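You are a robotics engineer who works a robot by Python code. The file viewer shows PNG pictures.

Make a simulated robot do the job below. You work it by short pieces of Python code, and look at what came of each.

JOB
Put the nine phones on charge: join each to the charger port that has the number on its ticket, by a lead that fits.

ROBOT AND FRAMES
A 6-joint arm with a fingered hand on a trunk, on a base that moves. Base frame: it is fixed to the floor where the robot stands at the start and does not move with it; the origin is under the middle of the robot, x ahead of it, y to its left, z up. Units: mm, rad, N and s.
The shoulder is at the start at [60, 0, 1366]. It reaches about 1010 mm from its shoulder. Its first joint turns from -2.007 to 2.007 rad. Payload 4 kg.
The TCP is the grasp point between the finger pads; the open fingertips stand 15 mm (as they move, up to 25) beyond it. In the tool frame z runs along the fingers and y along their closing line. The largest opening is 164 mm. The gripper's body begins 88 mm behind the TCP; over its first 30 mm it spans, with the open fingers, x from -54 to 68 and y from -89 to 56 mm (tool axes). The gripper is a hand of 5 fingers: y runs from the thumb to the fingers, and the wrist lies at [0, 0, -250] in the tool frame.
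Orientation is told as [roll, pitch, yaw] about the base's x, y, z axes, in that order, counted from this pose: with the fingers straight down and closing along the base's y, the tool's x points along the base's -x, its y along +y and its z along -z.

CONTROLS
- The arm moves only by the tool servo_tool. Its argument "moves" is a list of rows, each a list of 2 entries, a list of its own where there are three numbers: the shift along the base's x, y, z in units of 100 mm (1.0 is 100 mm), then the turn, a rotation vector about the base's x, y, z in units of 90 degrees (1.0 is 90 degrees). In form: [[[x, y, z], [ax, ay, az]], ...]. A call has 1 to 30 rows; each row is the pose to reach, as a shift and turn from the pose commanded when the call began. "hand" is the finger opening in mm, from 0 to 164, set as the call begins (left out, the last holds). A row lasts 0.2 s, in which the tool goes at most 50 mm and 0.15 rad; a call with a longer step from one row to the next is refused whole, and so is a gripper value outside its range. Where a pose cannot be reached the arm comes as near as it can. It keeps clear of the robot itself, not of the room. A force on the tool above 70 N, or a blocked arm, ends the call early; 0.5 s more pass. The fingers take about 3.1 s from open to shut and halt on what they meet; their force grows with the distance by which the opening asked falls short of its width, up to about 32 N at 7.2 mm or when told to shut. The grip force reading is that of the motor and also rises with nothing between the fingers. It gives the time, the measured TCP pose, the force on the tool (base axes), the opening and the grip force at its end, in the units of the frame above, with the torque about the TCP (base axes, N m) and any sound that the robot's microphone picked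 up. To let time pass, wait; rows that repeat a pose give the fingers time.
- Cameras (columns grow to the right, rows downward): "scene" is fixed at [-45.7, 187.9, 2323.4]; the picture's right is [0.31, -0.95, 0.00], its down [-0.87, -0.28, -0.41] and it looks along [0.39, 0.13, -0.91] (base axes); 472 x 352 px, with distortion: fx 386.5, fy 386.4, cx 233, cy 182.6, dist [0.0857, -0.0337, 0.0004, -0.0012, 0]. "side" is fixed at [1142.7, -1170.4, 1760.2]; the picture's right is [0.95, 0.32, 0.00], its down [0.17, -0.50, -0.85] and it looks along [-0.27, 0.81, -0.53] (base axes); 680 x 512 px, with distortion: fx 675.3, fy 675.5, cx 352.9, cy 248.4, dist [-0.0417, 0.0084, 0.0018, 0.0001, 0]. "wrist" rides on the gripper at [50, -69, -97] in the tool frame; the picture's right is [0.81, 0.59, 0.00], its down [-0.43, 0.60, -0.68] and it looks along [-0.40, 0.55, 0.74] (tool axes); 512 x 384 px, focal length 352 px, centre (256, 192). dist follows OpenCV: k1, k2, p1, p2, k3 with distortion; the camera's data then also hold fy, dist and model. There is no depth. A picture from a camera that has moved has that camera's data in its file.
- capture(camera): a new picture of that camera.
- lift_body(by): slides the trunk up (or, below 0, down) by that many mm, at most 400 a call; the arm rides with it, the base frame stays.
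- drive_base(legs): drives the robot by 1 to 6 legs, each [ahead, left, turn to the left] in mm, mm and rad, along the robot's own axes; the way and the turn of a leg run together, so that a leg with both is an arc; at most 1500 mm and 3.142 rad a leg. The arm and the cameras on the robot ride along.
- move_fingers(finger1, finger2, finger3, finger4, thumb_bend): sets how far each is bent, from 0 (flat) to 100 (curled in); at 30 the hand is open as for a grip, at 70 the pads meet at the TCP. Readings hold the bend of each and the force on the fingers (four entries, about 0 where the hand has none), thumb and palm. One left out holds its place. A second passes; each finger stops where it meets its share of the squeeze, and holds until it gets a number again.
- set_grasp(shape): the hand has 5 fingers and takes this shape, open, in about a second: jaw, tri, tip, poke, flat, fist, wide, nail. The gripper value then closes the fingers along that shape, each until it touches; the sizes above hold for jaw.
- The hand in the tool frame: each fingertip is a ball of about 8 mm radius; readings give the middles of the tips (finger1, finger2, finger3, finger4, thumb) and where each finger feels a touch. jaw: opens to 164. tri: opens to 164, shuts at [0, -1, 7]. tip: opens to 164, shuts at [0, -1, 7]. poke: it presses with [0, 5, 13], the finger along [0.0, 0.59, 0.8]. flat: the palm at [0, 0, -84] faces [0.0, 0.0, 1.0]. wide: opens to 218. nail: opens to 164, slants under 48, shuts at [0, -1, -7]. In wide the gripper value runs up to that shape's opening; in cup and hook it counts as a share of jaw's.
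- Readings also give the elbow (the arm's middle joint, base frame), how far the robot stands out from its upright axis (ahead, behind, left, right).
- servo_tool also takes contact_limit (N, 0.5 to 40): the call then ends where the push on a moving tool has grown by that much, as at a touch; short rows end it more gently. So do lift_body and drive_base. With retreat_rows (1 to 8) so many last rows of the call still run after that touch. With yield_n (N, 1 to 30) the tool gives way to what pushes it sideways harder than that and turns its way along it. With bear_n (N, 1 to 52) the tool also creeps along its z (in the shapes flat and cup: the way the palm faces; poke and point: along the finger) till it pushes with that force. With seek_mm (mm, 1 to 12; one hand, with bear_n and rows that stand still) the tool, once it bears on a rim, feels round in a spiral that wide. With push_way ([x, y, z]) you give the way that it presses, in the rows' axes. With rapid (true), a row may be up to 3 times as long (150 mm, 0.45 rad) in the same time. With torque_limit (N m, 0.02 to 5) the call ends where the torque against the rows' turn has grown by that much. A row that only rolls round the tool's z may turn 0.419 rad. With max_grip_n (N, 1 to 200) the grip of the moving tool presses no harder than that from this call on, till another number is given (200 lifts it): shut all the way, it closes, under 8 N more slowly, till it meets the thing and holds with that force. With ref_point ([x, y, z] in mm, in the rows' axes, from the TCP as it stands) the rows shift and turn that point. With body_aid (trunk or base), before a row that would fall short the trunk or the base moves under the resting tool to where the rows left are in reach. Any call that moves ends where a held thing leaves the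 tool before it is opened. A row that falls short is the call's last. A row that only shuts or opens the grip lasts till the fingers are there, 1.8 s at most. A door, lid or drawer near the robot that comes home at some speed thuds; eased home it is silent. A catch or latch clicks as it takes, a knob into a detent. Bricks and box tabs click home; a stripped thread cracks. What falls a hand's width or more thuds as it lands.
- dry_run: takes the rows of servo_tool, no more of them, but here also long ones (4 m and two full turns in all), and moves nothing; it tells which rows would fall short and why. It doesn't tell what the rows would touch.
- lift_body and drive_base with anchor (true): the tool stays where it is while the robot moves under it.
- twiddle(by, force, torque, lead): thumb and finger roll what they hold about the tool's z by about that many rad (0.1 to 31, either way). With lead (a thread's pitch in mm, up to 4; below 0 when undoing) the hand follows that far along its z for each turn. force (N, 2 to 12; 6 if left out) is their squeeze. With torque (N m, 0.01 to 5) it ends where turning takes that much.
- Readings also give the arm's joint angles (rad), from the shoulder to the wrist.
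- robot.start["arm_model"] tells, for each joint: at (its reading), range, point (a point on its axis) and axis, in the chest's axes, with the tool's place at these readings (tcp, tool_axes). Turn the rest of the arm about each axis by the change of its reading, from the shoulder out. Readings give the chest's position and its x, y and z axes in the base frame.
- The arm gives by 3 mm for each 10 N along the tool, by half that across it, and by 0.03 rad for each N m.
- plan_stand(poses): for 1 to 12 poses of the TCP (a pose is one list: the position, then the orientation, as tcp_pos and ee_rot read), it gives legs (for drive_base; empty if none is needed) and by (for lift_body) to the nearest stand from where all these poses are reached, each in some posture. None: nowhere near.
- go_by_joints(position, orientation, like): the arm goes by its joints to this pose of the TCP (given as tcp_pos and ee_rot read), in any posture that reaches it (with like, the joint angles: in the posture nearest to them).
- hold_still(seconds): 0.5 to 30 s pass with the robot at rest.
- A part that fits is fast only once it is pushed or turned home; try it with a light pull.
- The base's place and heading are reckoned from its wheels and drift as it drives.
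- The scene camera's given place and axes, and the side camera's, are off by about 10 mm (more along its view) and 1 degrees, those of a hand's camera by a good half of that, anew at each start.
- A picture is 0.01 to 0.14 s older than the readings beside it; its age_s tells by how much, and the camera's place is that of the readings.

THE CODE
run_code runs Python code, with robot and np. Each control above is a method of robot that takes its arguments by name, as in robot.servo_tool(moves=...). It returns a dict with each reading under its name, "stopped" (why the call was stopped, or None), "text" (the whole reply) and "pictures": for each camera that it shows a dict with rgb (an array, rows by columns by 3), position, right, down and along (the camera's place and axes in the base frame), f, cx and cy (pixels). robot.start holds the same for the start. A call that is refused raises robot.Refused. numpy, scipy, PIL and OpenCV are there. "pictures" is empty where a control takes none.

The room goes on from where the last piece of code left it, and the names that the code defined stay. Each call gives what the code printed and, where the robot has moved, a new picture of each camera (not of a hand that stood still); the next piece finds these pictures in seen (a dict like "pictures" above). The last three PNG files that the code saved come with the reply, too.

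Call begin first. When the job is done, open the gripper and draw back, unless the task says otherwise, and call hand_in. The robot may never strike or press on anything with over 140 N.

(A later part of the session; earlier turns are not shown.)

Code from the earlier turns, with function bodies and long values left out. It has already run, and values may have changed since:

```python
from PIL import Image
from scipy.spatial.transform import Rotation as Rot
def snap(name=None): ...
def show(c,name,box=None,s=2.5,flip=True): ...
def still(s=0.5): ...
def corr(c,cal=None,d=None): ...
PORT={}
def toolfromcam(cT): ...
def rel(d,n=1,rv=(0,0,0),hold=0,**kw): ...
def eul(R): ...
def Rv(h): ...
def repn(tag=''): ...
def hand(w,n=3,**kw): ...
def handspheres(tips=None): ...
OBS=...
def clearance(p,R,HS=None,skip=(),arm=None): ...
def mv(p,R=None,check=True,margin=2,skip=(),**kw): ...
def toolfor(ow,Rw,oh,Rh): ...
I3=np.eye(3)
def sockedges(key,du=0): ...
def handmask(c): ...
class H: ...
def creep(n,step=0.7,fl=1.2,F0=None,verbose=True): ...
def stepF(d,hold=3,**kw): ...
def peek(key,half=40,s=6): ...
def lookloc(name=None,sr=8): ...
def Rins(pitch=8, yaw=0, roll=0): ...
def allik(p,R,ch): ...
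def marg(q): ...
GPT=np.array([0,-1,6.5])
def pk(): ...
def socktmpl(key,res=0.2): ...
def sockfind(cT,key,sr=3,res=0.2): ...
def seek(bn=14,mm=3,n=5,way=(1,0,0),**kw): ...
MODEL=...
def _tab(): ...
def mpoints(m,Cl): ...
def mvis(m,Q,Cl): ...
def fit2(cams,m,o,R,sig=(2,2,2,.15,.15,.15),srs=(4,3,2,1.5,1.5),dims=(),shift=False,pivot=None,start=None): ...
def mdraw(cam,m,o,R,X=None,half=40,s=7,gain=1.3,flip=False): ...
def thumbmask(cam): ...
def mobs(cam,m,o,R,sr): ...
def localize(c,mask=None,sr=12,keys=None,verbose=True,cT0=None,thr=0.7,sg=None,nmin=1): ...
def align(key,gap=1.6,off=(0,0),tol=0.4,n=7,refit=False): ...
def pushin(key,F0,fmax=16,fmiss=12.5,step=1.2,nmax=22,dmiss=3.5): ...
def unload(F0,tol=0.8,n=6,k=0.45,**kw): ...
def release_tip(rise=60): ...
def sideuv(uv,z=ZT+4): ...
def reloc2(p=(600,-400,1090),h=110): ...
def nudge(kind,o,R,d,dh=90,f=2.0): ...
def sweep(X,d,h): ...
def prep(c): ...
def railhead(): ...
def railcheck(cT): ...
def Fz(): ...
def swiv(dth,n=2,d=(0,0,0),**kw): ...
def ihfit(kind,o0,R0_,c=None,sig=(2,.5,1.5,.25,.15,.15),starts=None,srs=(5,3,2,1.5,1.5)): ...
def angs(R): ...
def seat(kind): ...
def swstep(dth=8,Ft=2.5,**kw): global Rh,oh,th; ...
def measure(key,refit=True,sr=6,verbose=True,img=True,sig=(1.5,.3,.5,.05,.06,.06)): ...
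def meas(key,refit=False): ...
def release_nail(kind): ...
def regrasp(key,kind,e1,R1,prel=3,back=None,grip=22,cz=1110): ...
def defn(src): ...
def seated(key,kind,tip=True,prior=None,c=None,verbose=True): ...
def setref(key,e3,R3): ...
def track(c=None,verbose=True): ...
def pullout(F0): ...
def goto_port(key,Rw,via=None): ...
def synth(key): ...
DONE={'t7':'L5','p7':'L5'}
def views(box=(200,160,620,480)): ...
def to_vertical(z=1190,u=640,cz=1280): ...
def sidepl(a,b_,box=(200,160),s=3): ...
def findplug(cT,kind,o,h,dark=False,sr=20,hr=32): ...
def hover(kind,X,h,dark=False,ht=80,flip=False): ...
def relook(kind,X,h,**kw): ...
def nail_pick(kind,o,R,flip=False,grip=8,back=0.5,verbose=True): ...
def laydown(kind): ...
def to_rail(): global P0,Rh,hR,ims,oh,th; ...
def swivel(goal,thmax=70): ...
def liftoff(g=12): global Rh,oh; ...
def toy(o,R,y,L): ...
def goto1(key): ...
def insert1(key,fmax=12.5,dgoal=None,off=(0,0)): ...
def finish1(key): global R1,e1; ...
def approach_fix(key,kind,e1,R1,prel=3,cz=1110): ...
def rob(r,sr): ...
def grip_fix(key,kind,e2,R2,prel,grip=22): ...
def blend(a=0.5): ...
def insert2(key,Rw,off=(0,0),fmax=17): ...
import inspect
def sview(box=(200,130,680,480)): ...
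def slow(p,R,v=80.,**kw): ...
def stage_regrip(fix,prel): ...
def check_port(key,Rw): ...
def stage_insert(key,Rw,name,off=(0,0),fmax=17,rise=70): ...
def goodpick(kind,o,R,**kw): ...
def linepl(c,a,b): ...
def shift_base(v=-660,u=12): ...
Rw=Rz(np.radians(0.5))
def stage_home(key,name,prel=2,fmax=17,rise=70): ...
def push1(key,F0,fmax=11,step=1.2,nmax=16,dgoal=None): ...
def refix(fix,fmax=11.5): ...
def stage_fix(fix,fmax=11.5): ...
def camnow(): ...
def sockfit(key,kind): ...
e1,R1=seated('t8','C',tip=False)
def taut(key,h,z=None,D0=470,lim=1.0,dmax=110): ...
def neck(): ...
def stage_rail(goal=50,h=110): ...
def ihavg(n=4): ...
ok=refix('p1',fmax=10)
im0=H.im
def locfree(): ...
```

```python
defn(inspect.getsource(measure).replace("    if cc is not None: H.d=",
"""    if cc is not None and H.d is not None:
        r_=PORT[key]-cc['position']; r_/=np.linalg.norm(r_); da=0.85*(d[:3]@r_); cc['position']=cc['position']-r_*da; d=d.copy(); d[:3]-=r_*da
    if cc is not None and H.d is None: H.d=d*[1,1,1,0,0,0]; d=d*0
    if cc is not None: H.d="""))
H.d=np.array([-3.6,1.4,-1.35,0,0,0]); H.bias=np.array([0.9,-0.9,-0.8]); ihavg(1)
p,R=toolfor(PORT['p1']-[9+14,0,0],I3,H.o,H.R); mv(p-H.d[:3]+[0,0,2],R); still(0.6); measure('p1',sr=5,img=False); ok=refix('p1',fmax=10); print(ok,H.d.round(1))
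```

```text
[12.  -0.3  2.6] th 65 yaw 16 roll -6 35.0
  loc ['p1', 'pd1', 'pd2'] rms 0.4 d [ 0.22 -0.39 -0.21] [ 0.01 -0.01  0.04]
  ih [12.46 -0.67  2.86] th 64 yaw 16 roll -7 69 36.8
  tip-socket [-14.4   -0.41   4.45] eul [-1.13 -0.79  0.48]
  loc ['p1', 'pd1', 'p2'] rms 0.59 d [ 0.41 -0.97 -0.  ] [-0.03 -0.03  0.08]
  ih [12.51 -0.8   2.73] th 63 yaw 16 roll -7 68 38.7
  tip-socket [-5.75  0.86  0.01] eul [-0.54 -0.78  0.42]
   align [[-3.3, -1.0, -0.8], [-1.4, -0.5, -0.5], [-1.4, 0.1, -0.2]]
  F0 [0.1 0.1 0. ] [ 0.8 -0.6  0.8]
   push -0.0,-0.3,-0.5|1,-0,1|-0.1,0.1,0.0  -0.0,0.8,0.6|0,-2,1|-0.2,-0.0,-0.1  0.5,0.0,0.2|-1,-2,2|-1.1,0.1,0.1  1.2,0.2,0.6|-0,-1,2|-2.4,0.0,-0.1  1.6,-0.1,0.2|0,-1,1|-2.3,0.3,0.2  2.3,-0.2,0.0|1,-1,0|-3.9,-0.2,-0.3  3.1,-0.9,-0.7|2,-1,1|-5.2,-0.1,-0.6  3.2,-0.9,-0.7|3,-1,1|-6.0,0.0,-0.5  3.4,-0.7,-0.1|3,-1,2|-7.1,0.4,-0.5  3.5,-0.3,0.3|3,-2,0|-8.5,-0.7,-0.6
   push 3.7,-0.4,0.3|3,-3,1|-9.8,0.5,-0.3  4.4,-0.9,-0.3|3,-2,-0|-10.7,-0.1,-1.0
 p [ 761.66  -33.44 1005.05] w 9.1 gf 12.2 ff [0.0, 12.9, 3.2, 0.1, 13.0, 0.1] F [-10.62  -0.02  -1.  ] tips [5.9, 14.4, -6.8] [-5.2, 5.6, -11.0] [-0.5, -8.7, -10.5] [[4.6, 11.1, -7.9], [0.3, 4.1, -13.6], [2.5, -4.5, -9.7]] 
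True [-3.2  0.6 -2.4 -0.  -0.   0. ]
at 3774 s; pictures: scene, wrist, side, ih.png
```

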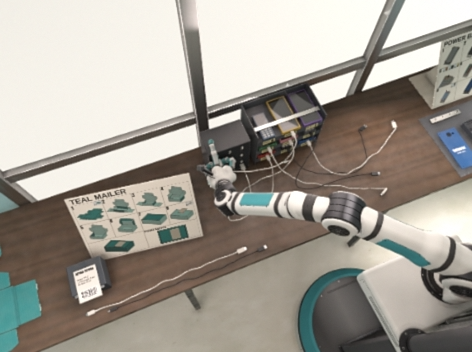

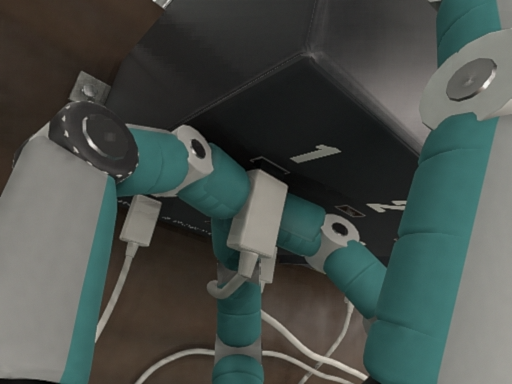

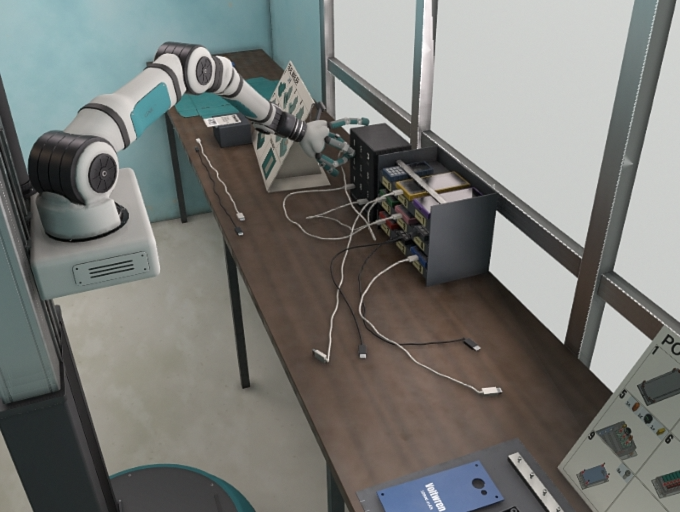

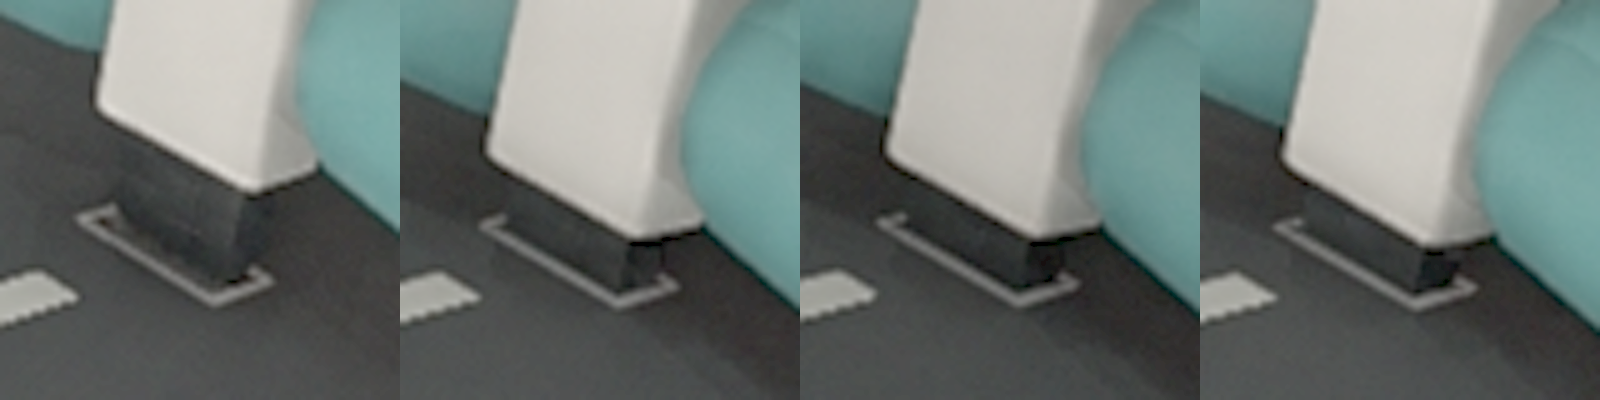

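```python
import inspect
finish1('p1'); approach_fix('p1','A',e1,R1,5); Image.fromarray(H.sim).save('ih.png'); print(H.score)
```

```text
pull test 1.9
  seated p1 [-0.31 -0.6   0.43] [ 4.1 -0.6  1.4] 63 0.77 25.3 NO LOC
no fix
  seated p1 [-4.43  0.11  0.11] [ 0.1 -0.6 -1.3] 81 0.35 50.8 
  q [-0.812, 0.843, 0.0, 1.503, 1.031, -0.991, 2.48]
50.8
at 3803 s; pictures: scene, wrist, side, ih.png
```

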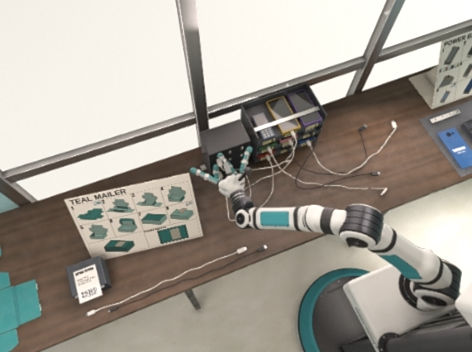

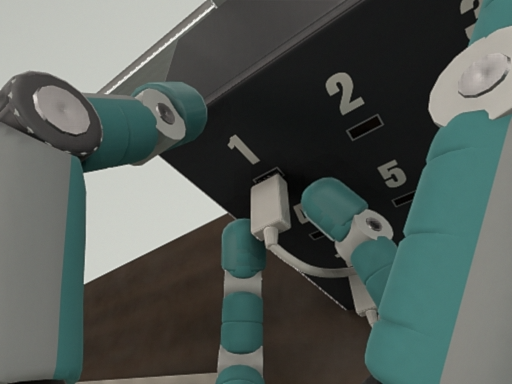

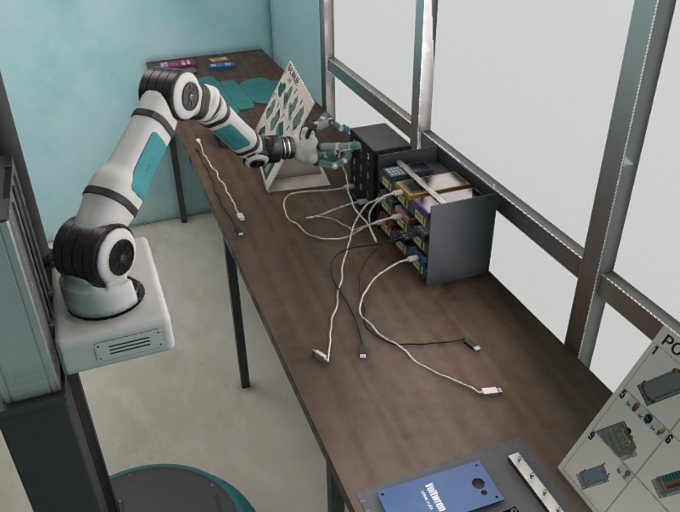

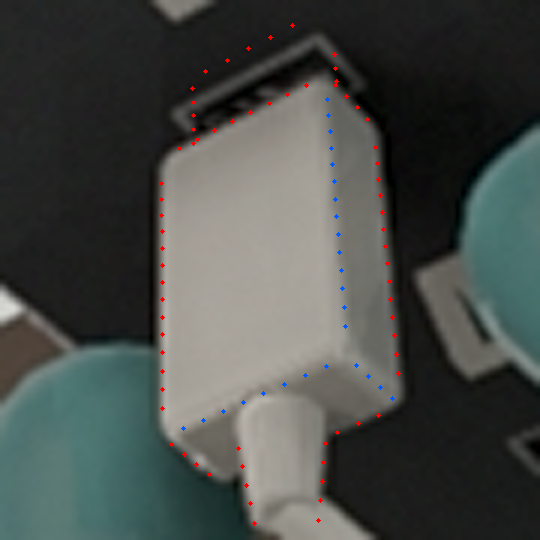

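```python
grip_fix('p1','A',H.e2,H.R2,5); pullout(H.F0); track(); Image.fromarray(np.hstack([H.im,H.tim])).save('ih.png'); repn(); H.bias=np.zeros(3); Rw=np.eye(3); print(check_port('p8',Rw))
```

```text
seated p1 [-4.61  0.06  0.24] [ 0.2 -0.4 -1.1] 80 0.36 52.4 
  seated p1 [-4.21 -0.26  0.12] [-0.2 -1.3 -0.2] 31 0.83 9.9 
  grip err [ 0.3 -1.3 -0.8] F [ 0.2  0.4 -0.1]
Traceback (most recent call last):
  File "code277", line 1, in <module>
    grip_fix('p1','A',H.e2,H.R2,5); pullout(H.F0); track(); Image.fromarray(np.hstack([H.im,H.tim])).save('ih.png'); repn(); H.bias=np.zeros(3); Rw=np.eye(3); print(check_port('p8',Rw))
    ~~~~~~~~^^^^^^^^^^^^^^^^^^^^^^
RuntimeError: plug moved?
at 3808 s; pictures: scene, wrist, side, ih.png
```

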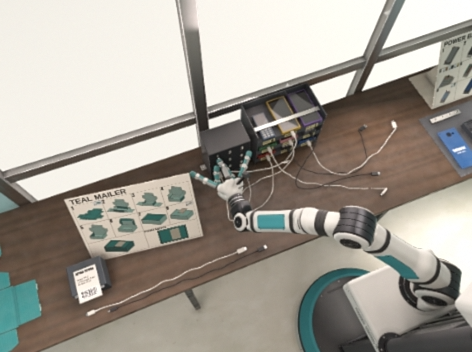

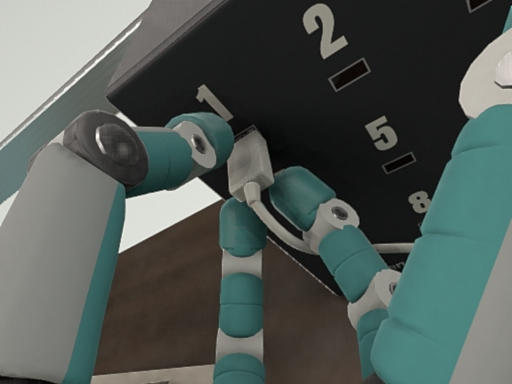

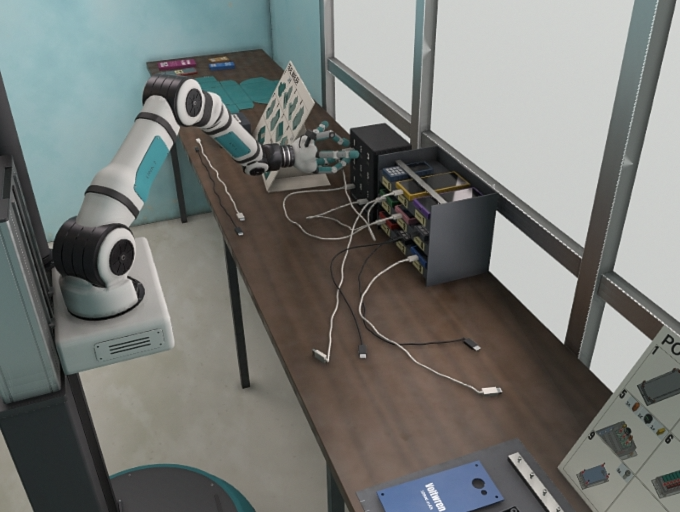

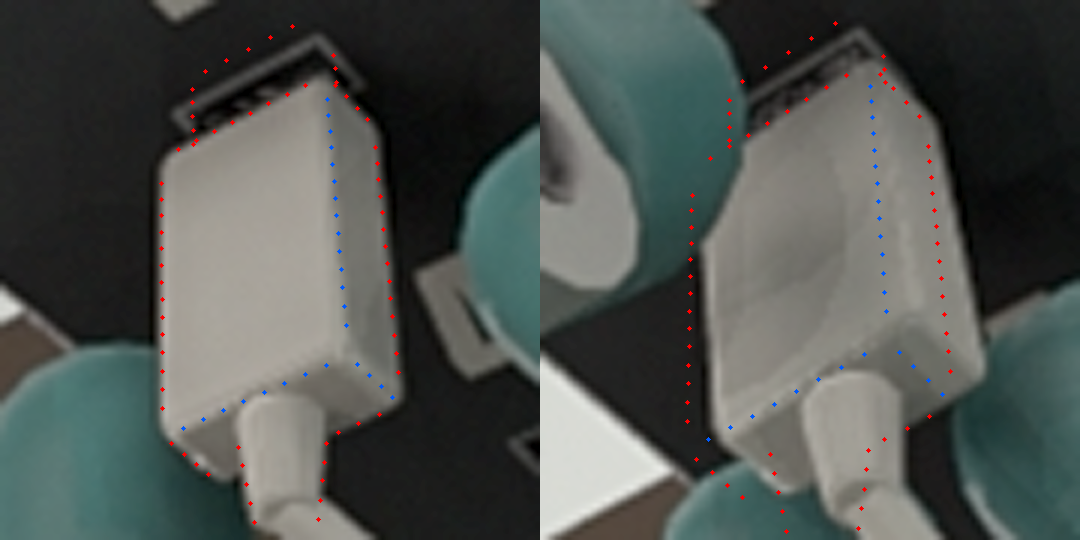

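```python
print(Fz()-H.F0); repn()
```

```text
[-0.14 -0.5   0.39]
 p [ 741.7   -34.96 1016.05] w 21.3 gf 0.0 ff [0.0, 0.1, 0.0, 0.0, 0.0, 0.0] F [ 0.02 -0.07  0.32] tips [12.2, 15.3, 6.9] [-11.3, 15.0, 7.2] [-0.2, -19.9, 7.1] []
at 3808 s; pictures: none, as the robot has not moved
```

```python
im=sockfit('p1','A'); Image.fromarray(im).save('ih.png')
```

```text
fit [-4.8 -0.9  0.3] [ 0.3 -0.6  4.5] 44.4 True
at 3808 s; pictures: ih.png
```

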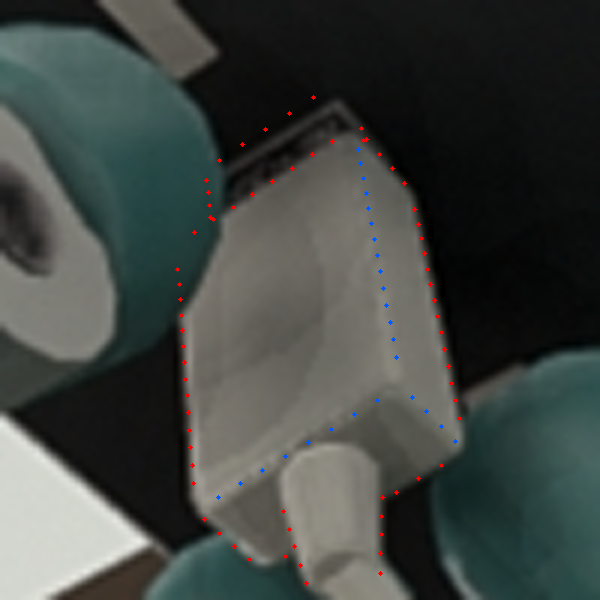

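```python
key='p1';kind='A';m=MODEL[kind]; back=m['L']-9; e2,R2=H.so-PORT[key],H.sR
pt,Rt=toolfromcam(H.cT); G=PORT[key]+e2-back*R2[:,0]; d=G-Rt@GPT-pt; print(d.round(1))
if np.abs(d).max()>1: rel(d*[1,0.8,1],1,hold=3)
e2,R2=seated(key,kind,tip=True,prior=(e2,R2)); print(H.score)
rel([0,0,0],1,hold=8,hand=0,max_grip_n=5); unload(H.F0,n=3); rel([0,0,0],1,hold=5,max_grip_n=22); unload(H.F0,n=3); repn('  gripped')
e3,R3=seated(key,kind,tip=True,prior=(e2,R2)); Image.fromarray(H.sim).save('ih.png')
```

```text
[ 0.1 -4.2 -0.9]
  seated p1 [-4.81 -1.01  0.26] [-0.  -0.7  4.3] 55 0.4 33.7 
33.7
  gripped p [ 741.59  -38.38 1014.65] w 3.1 gf 22.5 ff [0.0, 15.5, 15.9, 0.1, 21.5, 0.0] F [-1.22  0.94  0.04] tips [6.6, 7.4, 7.2] [-6.3, 8.0, 6.7] [-0.2, -9.9, 6.8] [[4.4, 4.4, 6.5], [-3.5, 4.0, 7.3], [0.2, -5.0, 7.5]] 
  seated p1 [-4.82 -1.09  0.14] [-0.6 -2.1  5.9] 54 0.64 24.9
at 3818 s; pictures: scene, wrist, side, ih.png
```

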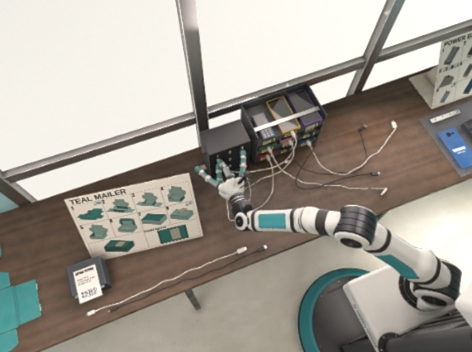

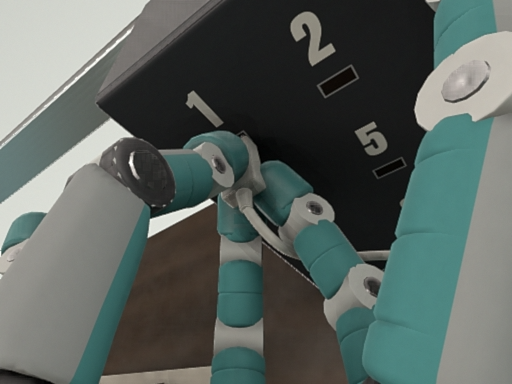

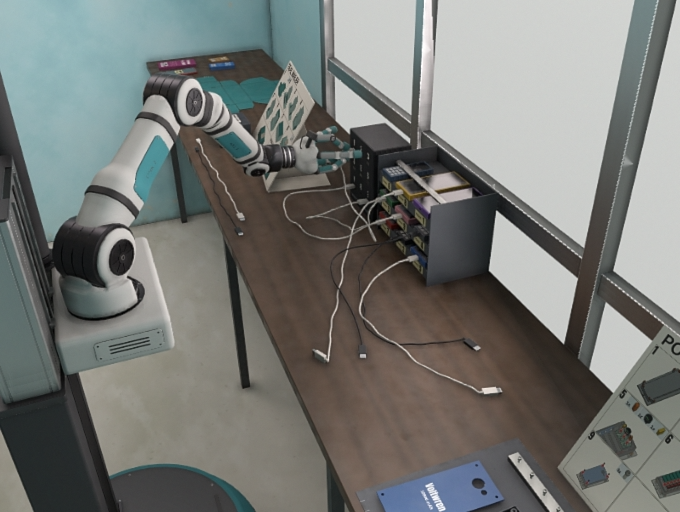

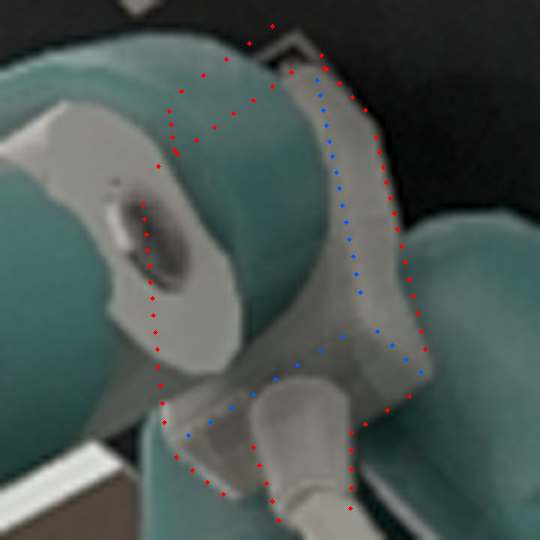

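```python
setref(key,e3,R3); print('  inhand',H.o.round(2),eul(H.R@Rins(0)).round(1)); pullout(H.F0); track(); Image.fromarray(H.tim).save('ih.png'); repn(); H.bias=np.zeros(3); Rw=np.eye(3); print(check_port('p8',Rw))
```

```text
inhand [-1.93 -2.29 24.8 ] [ 6.6 -5.9 -0.3]
  pull [2.2, -0.4, -0.1, -0.2, -0.5, -0.3]
  track d [ 0.08 -0.48 -0.31] [-0.3  0.9 -1.2] 29.2 ref 26.1
 p [ 722.5   -37.76 1015.45] w 3.1 gf 22.0 ff [0.1, 15.5, 15.6, 0.1, 21.4, 0.0] F [ 0.01  0.09 -0.09] tips [6.6, 7.4, 7.2] [-6.3, 8.0, 6.7] [-0.2, -9.9, 6.8] [[3.9, 4.3, 6.5], [-3.8, 3.8, 7.5], [0.2, -4.3, 6.6]] 
  tool [ 0.1  5.7 -4.6] 0.0 [-0.78  1.09  0.    1.45  1.   -1.11  2.65] (4.0, 'charger', 'finger4.2')
True
at 3825 s; pictures: scene, wrist, side, ih.png
```

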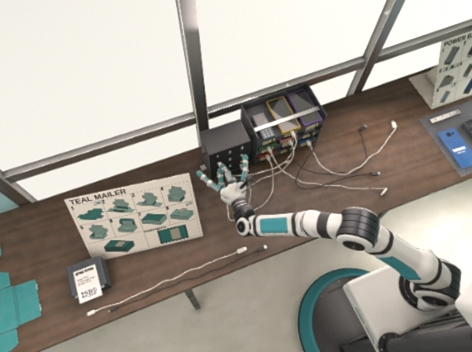

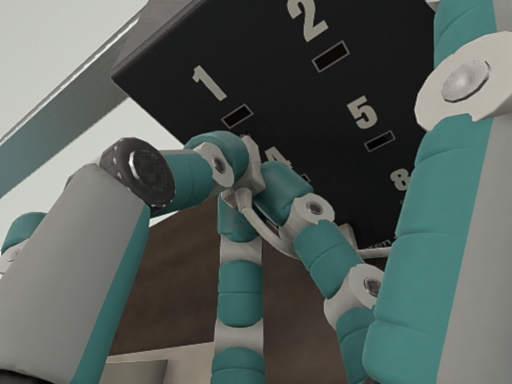

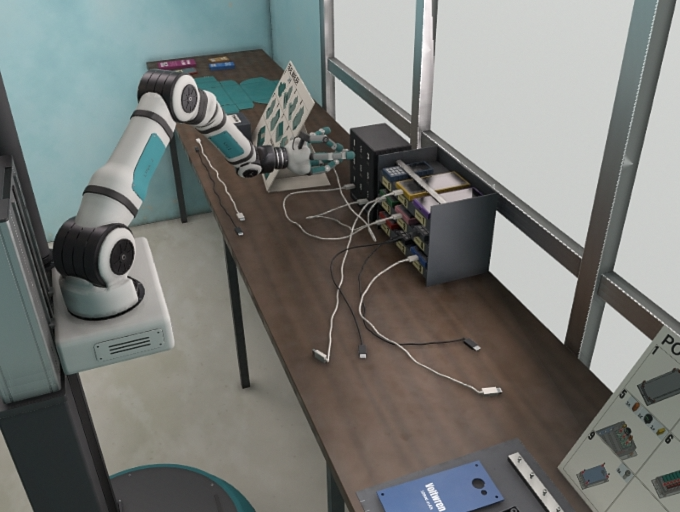

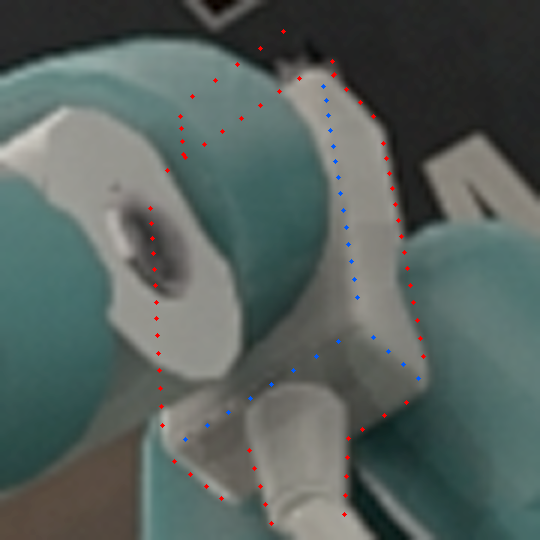

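```python
def plugobs():
    for k in list(OBS):
        if k.startswith('plug_'): del OBS[k]
    for k in DONE:
        P=PORT[k]; OBS['plug_'+k]=([P[0]-40,P[1]-8.5,P[2]-4.5],[P[0],P[1]+8.5,P[2]+4.5])
plugobs(); print(DONE)
p,R=toolfor(PORT['p8'],Rw,H.o,H.R)
for sk in [(),('charger',),('charger','table'),('charger','table','rack')]:
    print(clearance(p,R,skip=sk))
others=[k for k in OBS if not k.startswith('plug_')]
print(clearance(p,R,skip=others)); print(clearance(p+[-20,0,0],R,skip=others)); print(clearance(p+[-30,0,30],R,skip=others))
S_,nm=handspheres(); P_=p+S_[:,:3]@R.T
for a,b,r in zip(nm,P_,S_[:,3]): 
    if b[0]>660: print(a,(b-PORT['p8']).round(0),r)
```

```text
{'t7': 'L5', 'p7': 'L5', 't2': 'L6', 't5': 'L4', 't9': 'L3', 'p9': 'L3', 't3': 'L2', 't4': 'L9', 't8': 'L1'}
(4.0, 'charger', 'finger4.2')
(14.2, 'table', 'palm')
(18.6, 'plug_p7', 'finger3.1')
(18.6, 'plug_p7', 'finger3.1')
(18.6, 'plug_p7', 'finger3.1')
(23.2, 'plug_p7', 'finger3.2')
(27.9, 'plug_p7', 'finger3.2')
finger1.0 [-99. -52.  26.] 9.5
finger1.0 [-88. -60.  28.] 9.5
finger1.0 [-77. -67.  29.] 9.5
finger1.1 [-70. -71.  29.] 9.5
finger1.1 [-62. -74.  29.] 9.5
finger1.1 [-55. -77.  29.] 9.5
finger1.1 [-47. -81.  29.] 9.5
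finger1.2 [-42. -83.  29.] 9.5
finger1.2 [-36. -84.  29.] 8.0
finger1.2 [-30. -86.  29.] 8.0
finger1.2 [-24. -88.  28.] 8.0
finger2.0 [-98. -19. -27.] 9.5
finger2.0 [-85. -19. -27.] 9.5
finger2.0 [-71. -19. -27.] 9.5
finger2.1 [-64. -17. -24.] 9.5
finger2.1 [-56. -15. -22.] 9.5
finger2.1 [-48. -14. -20.] 9.5
finger2.1 [-40. -12. -18.] 9.5
finger2.2 [-35. -11. -15.] 9.5
finger2.2 [-30.  -9. -13.] 8.0
finger2.2 [-24.  -7. -11.] 8.0
finger2.2 [-19.  -6.  -8.] 8.0
finger3.0 [-107.   34.  -28.] 9.5
finger3.0 [-94.  32. -28.] 9.5
finger3.0 [-81.  30. -28.] 9.5
finger3.0 [-67.  28. -28.] 9.5
finger3.1 [-60.  25. -25.] 9.5
finger3.1 [-53.  22. -23.] 9.5
finger3.1 [-45.  19. -21.] 9.5
finger3.1 [-38.  16. -18.] 9.5
finger3.2 [-33.  14. -16.] 9.5
finger3.2 [-28.  11. -13.] 8.0
finger3.2 [-24.   9. -11.] 8.0
finger3.2 [-19.   6.  -8.] 8.0
finger4.0 [-102.   57.   25.] 9.5
finger4.0 [-89.  62.  26.] 9.5
finger4.0 [-76.  66.  26.] 9.5
finger4.0 [-63.  70.  27.] 9.5
finger4.1 [-56.  73.  27.] 9.5
finger4.1 [-48.  76.  27.] 9.5
finger4.1 [-40.  79.  28.] 9.5
finger4.1 [-32.  81.  28.] 9.5
finger4.2 [-27.  83.  28.] 9.5
finger4.2 [-21.  85.  29.] 8.0
finger4.2 [-15.  87.  29.] 8.0
finger4.2 [-9. 89. 29.] 8.0
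thumb_bend.0 [-102.    7.   54.] 9.5
thumb_bend.0 [-88.   6.  51.] 9.5
thumb_bend.0 [-75.   5.  47.] 9.5
thumb_bend.0 [-62.   4.  44.] 9.5
thumb_bend.1 [-55.   3.  40.] 9.5
thumb_bend.1 [-49.   2.  35.] 9.5
thumb_bend.1 [-42.   2.  31.] 9.5
thumb_bend.1 [-35.   1.  26.] 9.5
thumb_bend.2 [-30.   1.  22.] 9.5
thumb_bend.2 [-26.   1.  18.] 8.0
thumb_bend.2 [-22.   0.  14.] 8.0
thumb_bend.2 [-17.  -0.  10.] 8.0
at 3825 s; pictures: none, as the robot has not moved
```

```python
goto_port('p8',Rw)
```

```text
q [-0.813, 1.04, 0.0, 1.545, 1.025, -1.147, 2.676] F [0.5 0.  0.5]
  loc ['p4', 'p5', 'pd8'] rms 0.22 d [-3.39  0.64  0.61] [-0.08 -0.03  0.04]
  tip-socket [-20.59  -1.69   2.96] eul [ 0.07  0.06 -0.19]
at 3833 s; pictures: scene, wrist, side
```

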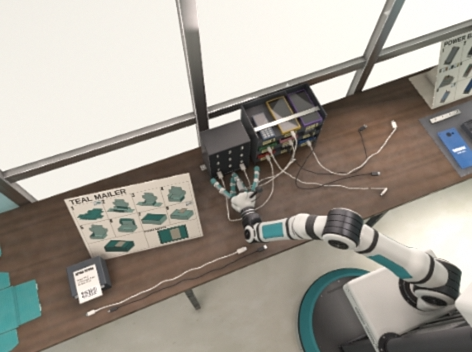

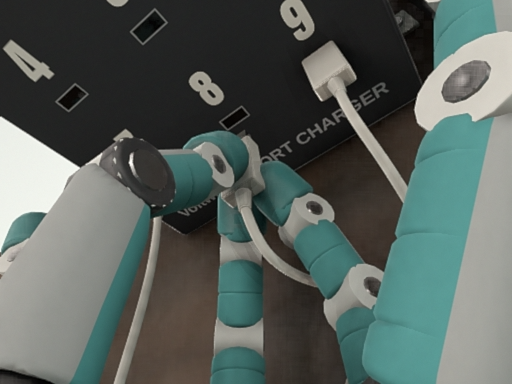

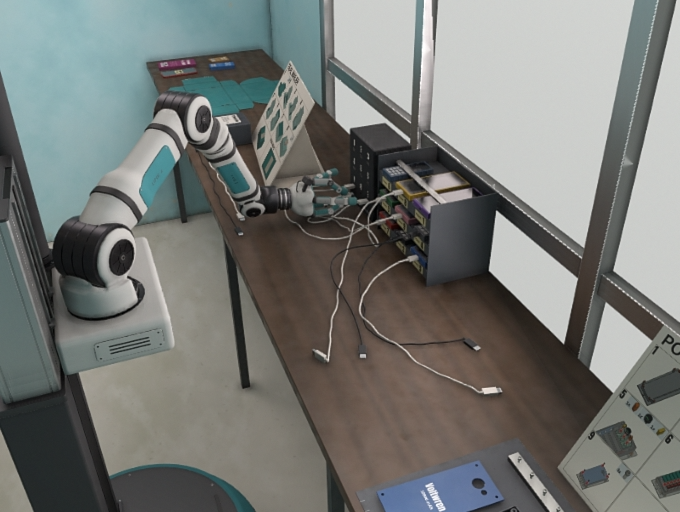

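```python
print(stage_insert('p8',Rw,'L1'))
```

```text
align [[-4.1, 0.3, -0.0], [-0.7, 0.4, -0.2], [-1.5, -0.1, 0.2]]
  F1 [-0.2  0.  -0.2] eul [-0.2 -0.2  0. ] tool [-0.1  5.5 -4.6]
   push -1.6,-1.1,0.7|0.1,0.0,-0.2  0.3,-0.4,1.2|0.2,-0.2,-0.1  1.6,-0.6,0.5|-0.7,0.3,0.4  2.7,-0.7,0.7|-1.7,0.2,0.0  3.4,-0.2,0.8|-3.6,0.4,0.3  3.9,-0.2,0.9|-5.6,0.3,0.1  5.3,-0.0,1.1|-7.0,0.3,0.0  5.8,-0.0,1.0|-8.2,0.5,-0.0  6.2,0.0,1.3|-10.5,0.3,0.6  6.4,0.1,1.4|-11.1,-0.1,0.2  8.2,0.1,1.3|-8.6,-0.1,0.2  10.6,0.5,0.6|-9.0,-0.3,0.2  11.1,0.4,0.6|-11.6,0.6,-0.1  10.9,0.4,0.6|-12.5,0.0,0.2  11.2,0.5,0.5|-16.0,-0.1,0.1  11.2,0.4,0.7|-18.8,-0.4,-0.1
  track d [-1.72 -0.96 -0.39] [-0.7  1.2 -2.5] 23.1 ref 26.1
[0.78 1.12 0.31]
  seated p8 [-0.12 -0.1   0.02] [ 0.6 -6.1  0.6] 41 0.37 32.2 
True
at 3866 s; pictures: scene, wrist, side, ih.png
```

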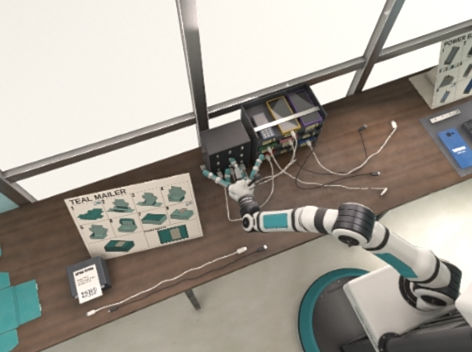

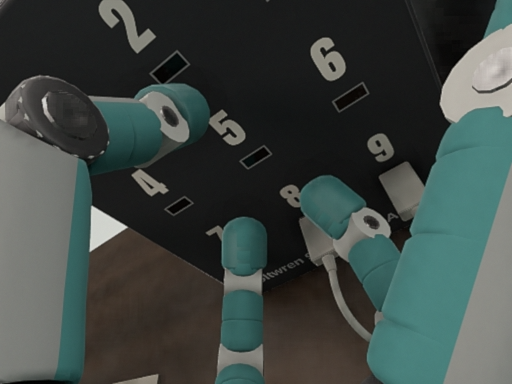

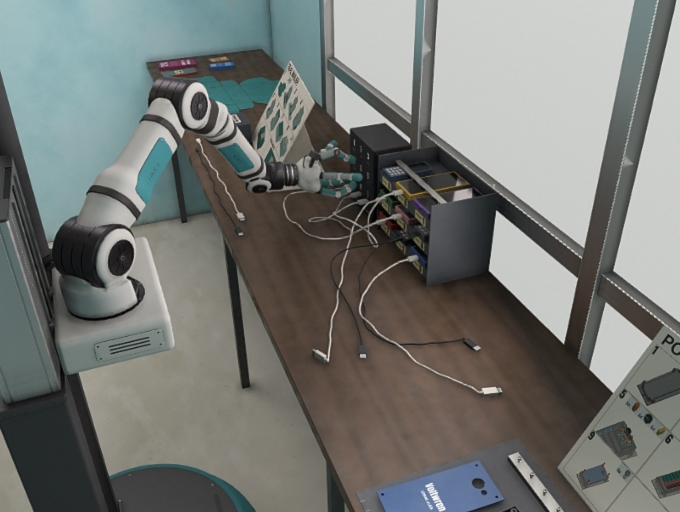

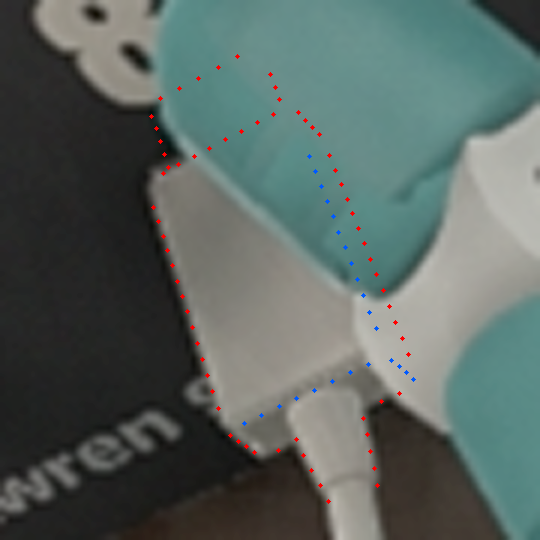

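```python
rel([-12,-14,-10],3,contact_limit=3); still(0.5); e,R_=seated('p8','A',tip=False); im=H.sim; e,R_=seated('p9','A',tip=False); Image.fromarray(np.hstack([im,H.sim])).save('ih.png'); plugobs()
```

```text
seated p8 [-0.19 -0.14  0.12] [-3.1 -5.2  0.8] 80 0.44 45.9 
  seated p9 [0.33 0.02 0.16] [-1.3 -0.4  0.2] 58 0.39 43.3 
    mv([705,p0[1],1135],poseT()[1]); mv([705,p0[1]+np.clip(p[1]-p0[1],-90,90),1135],R); mv([705,p[1],1125],R); mv(p+[-15,0,15],R); mv(p+[0,0,4],R); still(0.7); H.d=None; measure(key,sr=8)

    correct(fix,6,gain=0.8,contact_limit=3); still(0.5); measure(fix,sr=4,img=False); correct(fix,3.5,gain=0.6); e=align(fix,refit=True,off=H.off); still(0.5); H.F0=Fz(); print('  F0',H.F0.round(1),eul(H.Rw).round(1))
    e,F=push1(fix,H.F0,fmax=7.5,nmax=22); ims0=H.ims
    if e[0]<2.0 or abs(eul(H.Rw)[2])>6.5:
        Image.fromarray(np.hstack(H.ims[:1]+H.ims[-3:])).save('ih.png'); print('MISS?'); return False
    if e[0]<MODEL[H.kind]['l']-1.5: e,F=push1(fix,H.F0,fmax=fmax,nmax=6); H.ims=ims0+H.ims
    Image.fromarray(np.hstack(H.ims[:1]+H.ims[-3:])).save('ih.png'); repn(); return e[0]>2.6

at 3868 s; pictures: scene, wrist, side, ih.png
```

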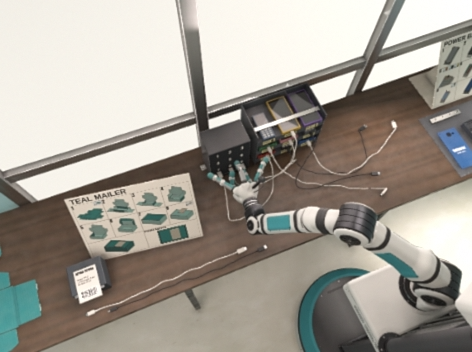

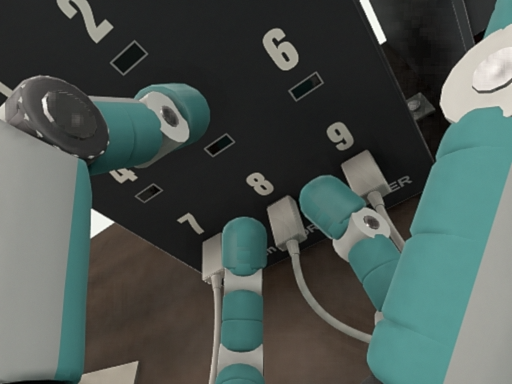

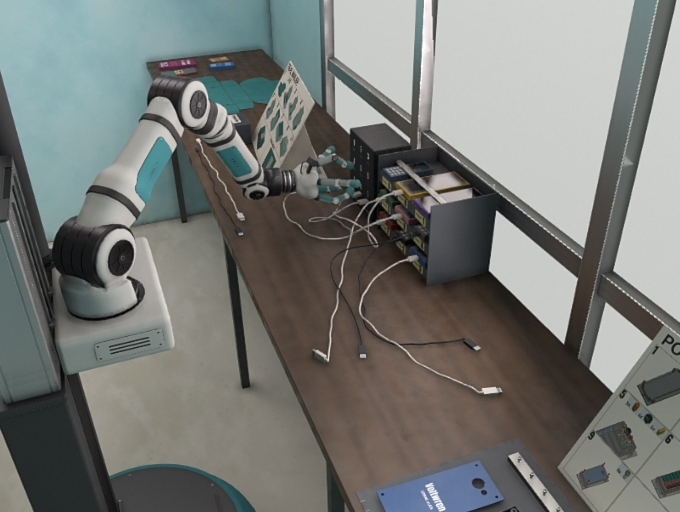

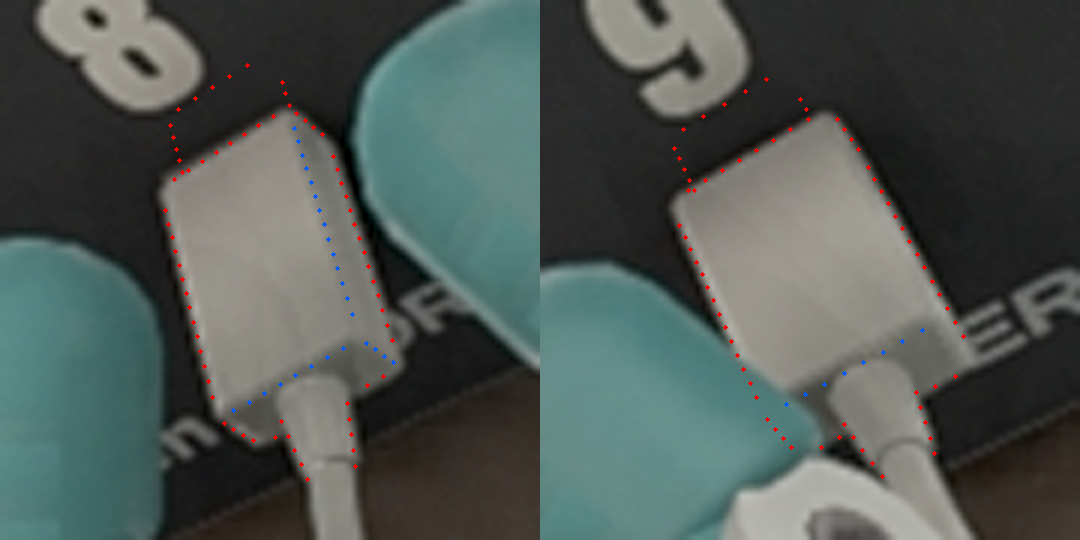

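```python
key='p8'; e2,R2=seated(key,'A',tip=False); pt,Rt=toolfromcam(H.cT); m=MODEL['A']; back=m['L']-9
Rg=Rins(6,0); G=PORT[key]+e2-back*R2[:,0]; rv=Rot.from_matrix(Rg@Rt.T).as_rotvec(); d=G-Rg@GPT-pt+[-3,0,26]; print(d,rv)
rel([d[0],d[1],0],2,rv=rv,hold=1,contact_limit=3); rel([0,0,d[2]],3,hold=2,contact_limit=3); still(0.5)
H.e2,H.R2=seated(key,'A',tip=False); Image.fromarray(H.sim).save('ih.png')
```

```text
  seated p8 [-0.2  -0.14  0.12] [-3.1 -5.1  0.9] 79 0.45 46.0 
[ 17.41  13.2  -37.99] [0.   0.01 0.08]
  seated p8 [-0.25 -0.27  0.11] [-0.8 -5.5  0.5] 84 0.37 55.4
at 3872 s; pictures: scene, wrist, side, ih.png
```

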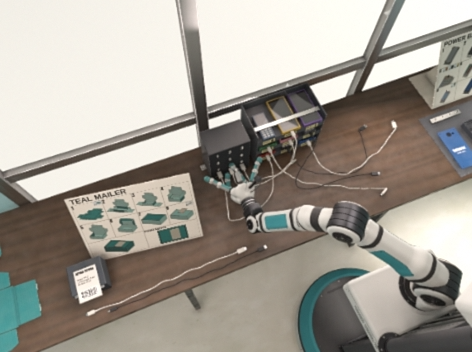

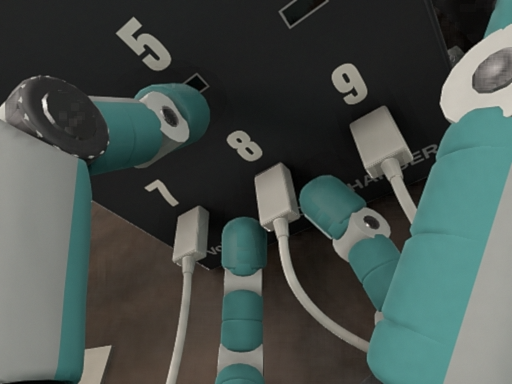

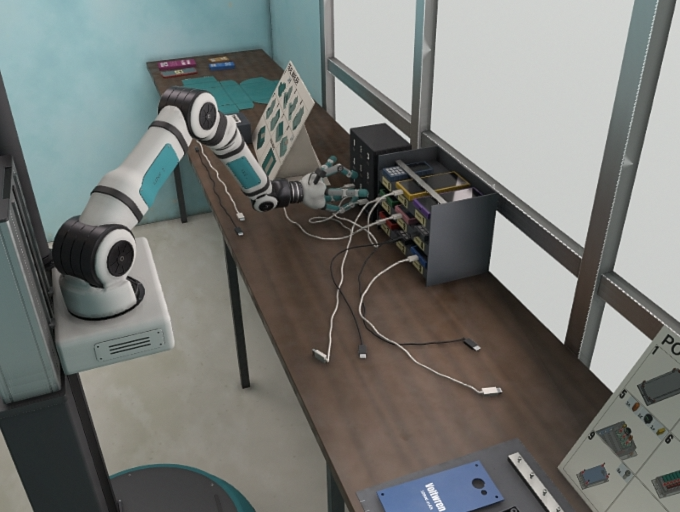

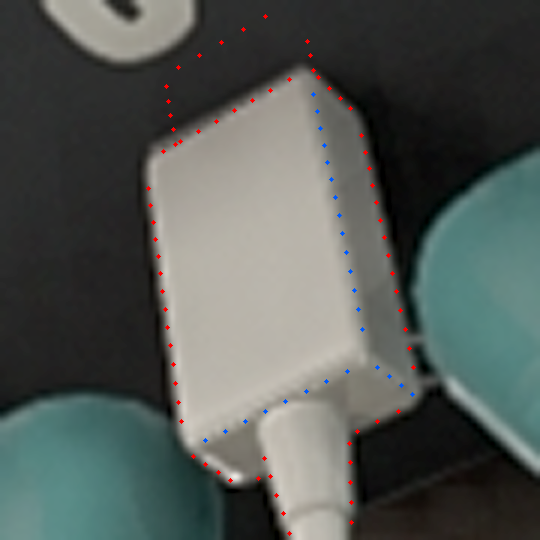

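```python
grip_fix('p8','A',H.e2,H.R2,11); im=H.im; H.F1=H.F0; H.d=None
e,Rw_=measure('p8',refit=False,sr=4,img=False); print(e, eul(Rw_))
Image.fromarray(im).save('ih.png')
```

```text
seated p8 [-0.4  -0.37  0.21] [-0.8 -5.3  0.5] 84 0.36 57.4 
  seated p8 [ 0.34 -0.49  0.36] [-0.6 -0.5  1.7] 61 0.51 30.9 
  grip err [-0.2 -0.  -4.4] F [0.9 1.  2.4]
  gripped p [746.13 -85.11 900.15] w 4.1 gf 22.2 ff [0.0, 15.8, 16.9, 0.0, 21.8, 0.0] F [0.5  0.84 1.68] tips [7.0, 5.8, 7.4] [-4.7, 5.1, 9.5] [0.3, -11.3, 6.2] [[3.6, 2.5, 6.8], [-2.9, 2.0, 8.1], [0.4, -8.3, 6.0]] 
  seated p8 [-0.28 -0.55  0.21] [-1.  -4.2  3.4] 45 0.51 22.1 
  inhand [-0.13 -5.77 24.64] [ 9.8 -3.3 -0.1]
  loc ['p4', 'p5', 'pd9'] rms 0.22 d [-2.77  0.99  0.6 ] [-0.13 -0.03  0.13]
  tip-socket [ 8.69 -0.01  0.87] eul [-0.   -4.22  3.45]
[ 8.69 -0.01  0.87] [-0.   -4.22  3.45]
at 3885 s; pictures: scene, wrist, side, ih.png
```

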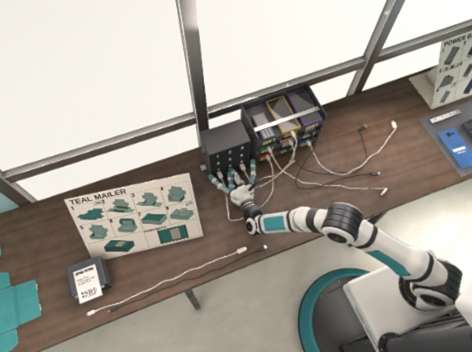

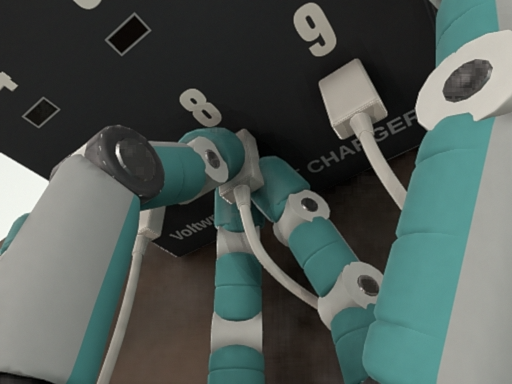

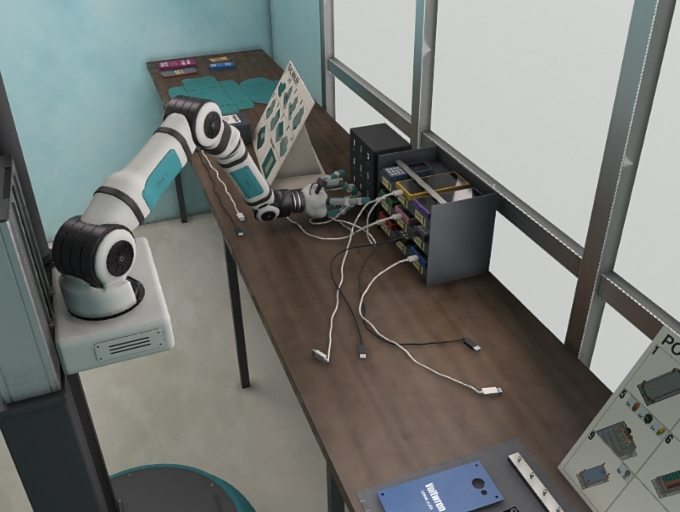

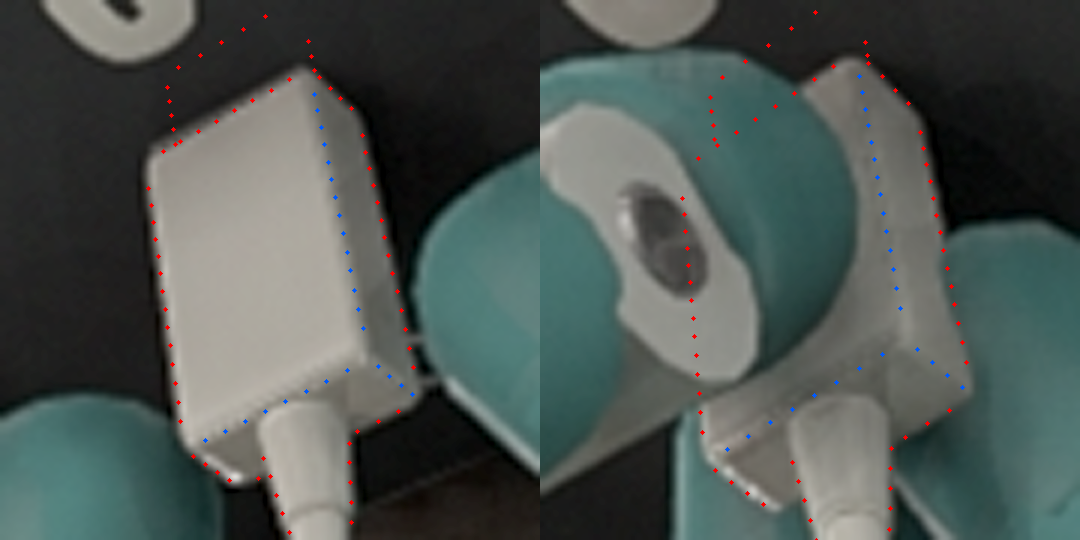

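```python
rel([0,1.1,1.8],2,rv=np.radians([0,4,-2.5]),hold=3); print(Fz()-H.F0); e,F=pushin('p8',H.F0,fmax=13,fmiss=16,step=1.2,nmax=8); track(); print(unload(H.F0,tol=1.2)); hand(22,6); e,R_=seated('p8','A',tip=True); release_tip(26); still(0.5); e,R_=seated('p8','A',tip=False); Image.fromarray(H.sim).save('ih.png')
```

```text
[ 0.07 -0.53 -1.25]
   push 8.7,-0.2,-0.2|-1.9,-0.8,-0.8  9.0,-0.2,-0.3|-5.7,-0.6,-0.4  9.6,-0.3,-0.1|-8.3,-0.3,-1.9  10.3,0.0,-0.6|-10.3,0.2,-0.6  10.4,0.3,-0.7|-11.2,-0.1,-0.6  10.6,0.4,-0.9|-12.7,0.0,-0.2  10.9,0.8,-1.0|-15.1,-0.9,0.2
  track d [-1.98 -0.82  1.03] [-0.1 -3.1 -1.2] 23.5 ref 23.1
[ 0.79  0.64 -0.32]
  seated p8 [-0.34 -0.41 -0.09] [-0.3 -3.6 -0.6] 54 0.42 31.3 
  seated p8 [ 0.28 -0.28  0.17] [-0.2 -4.7 -0.8] 83 0.28 58.5
at 3903 s; pictures: scene, wrist, side, ih.png
```

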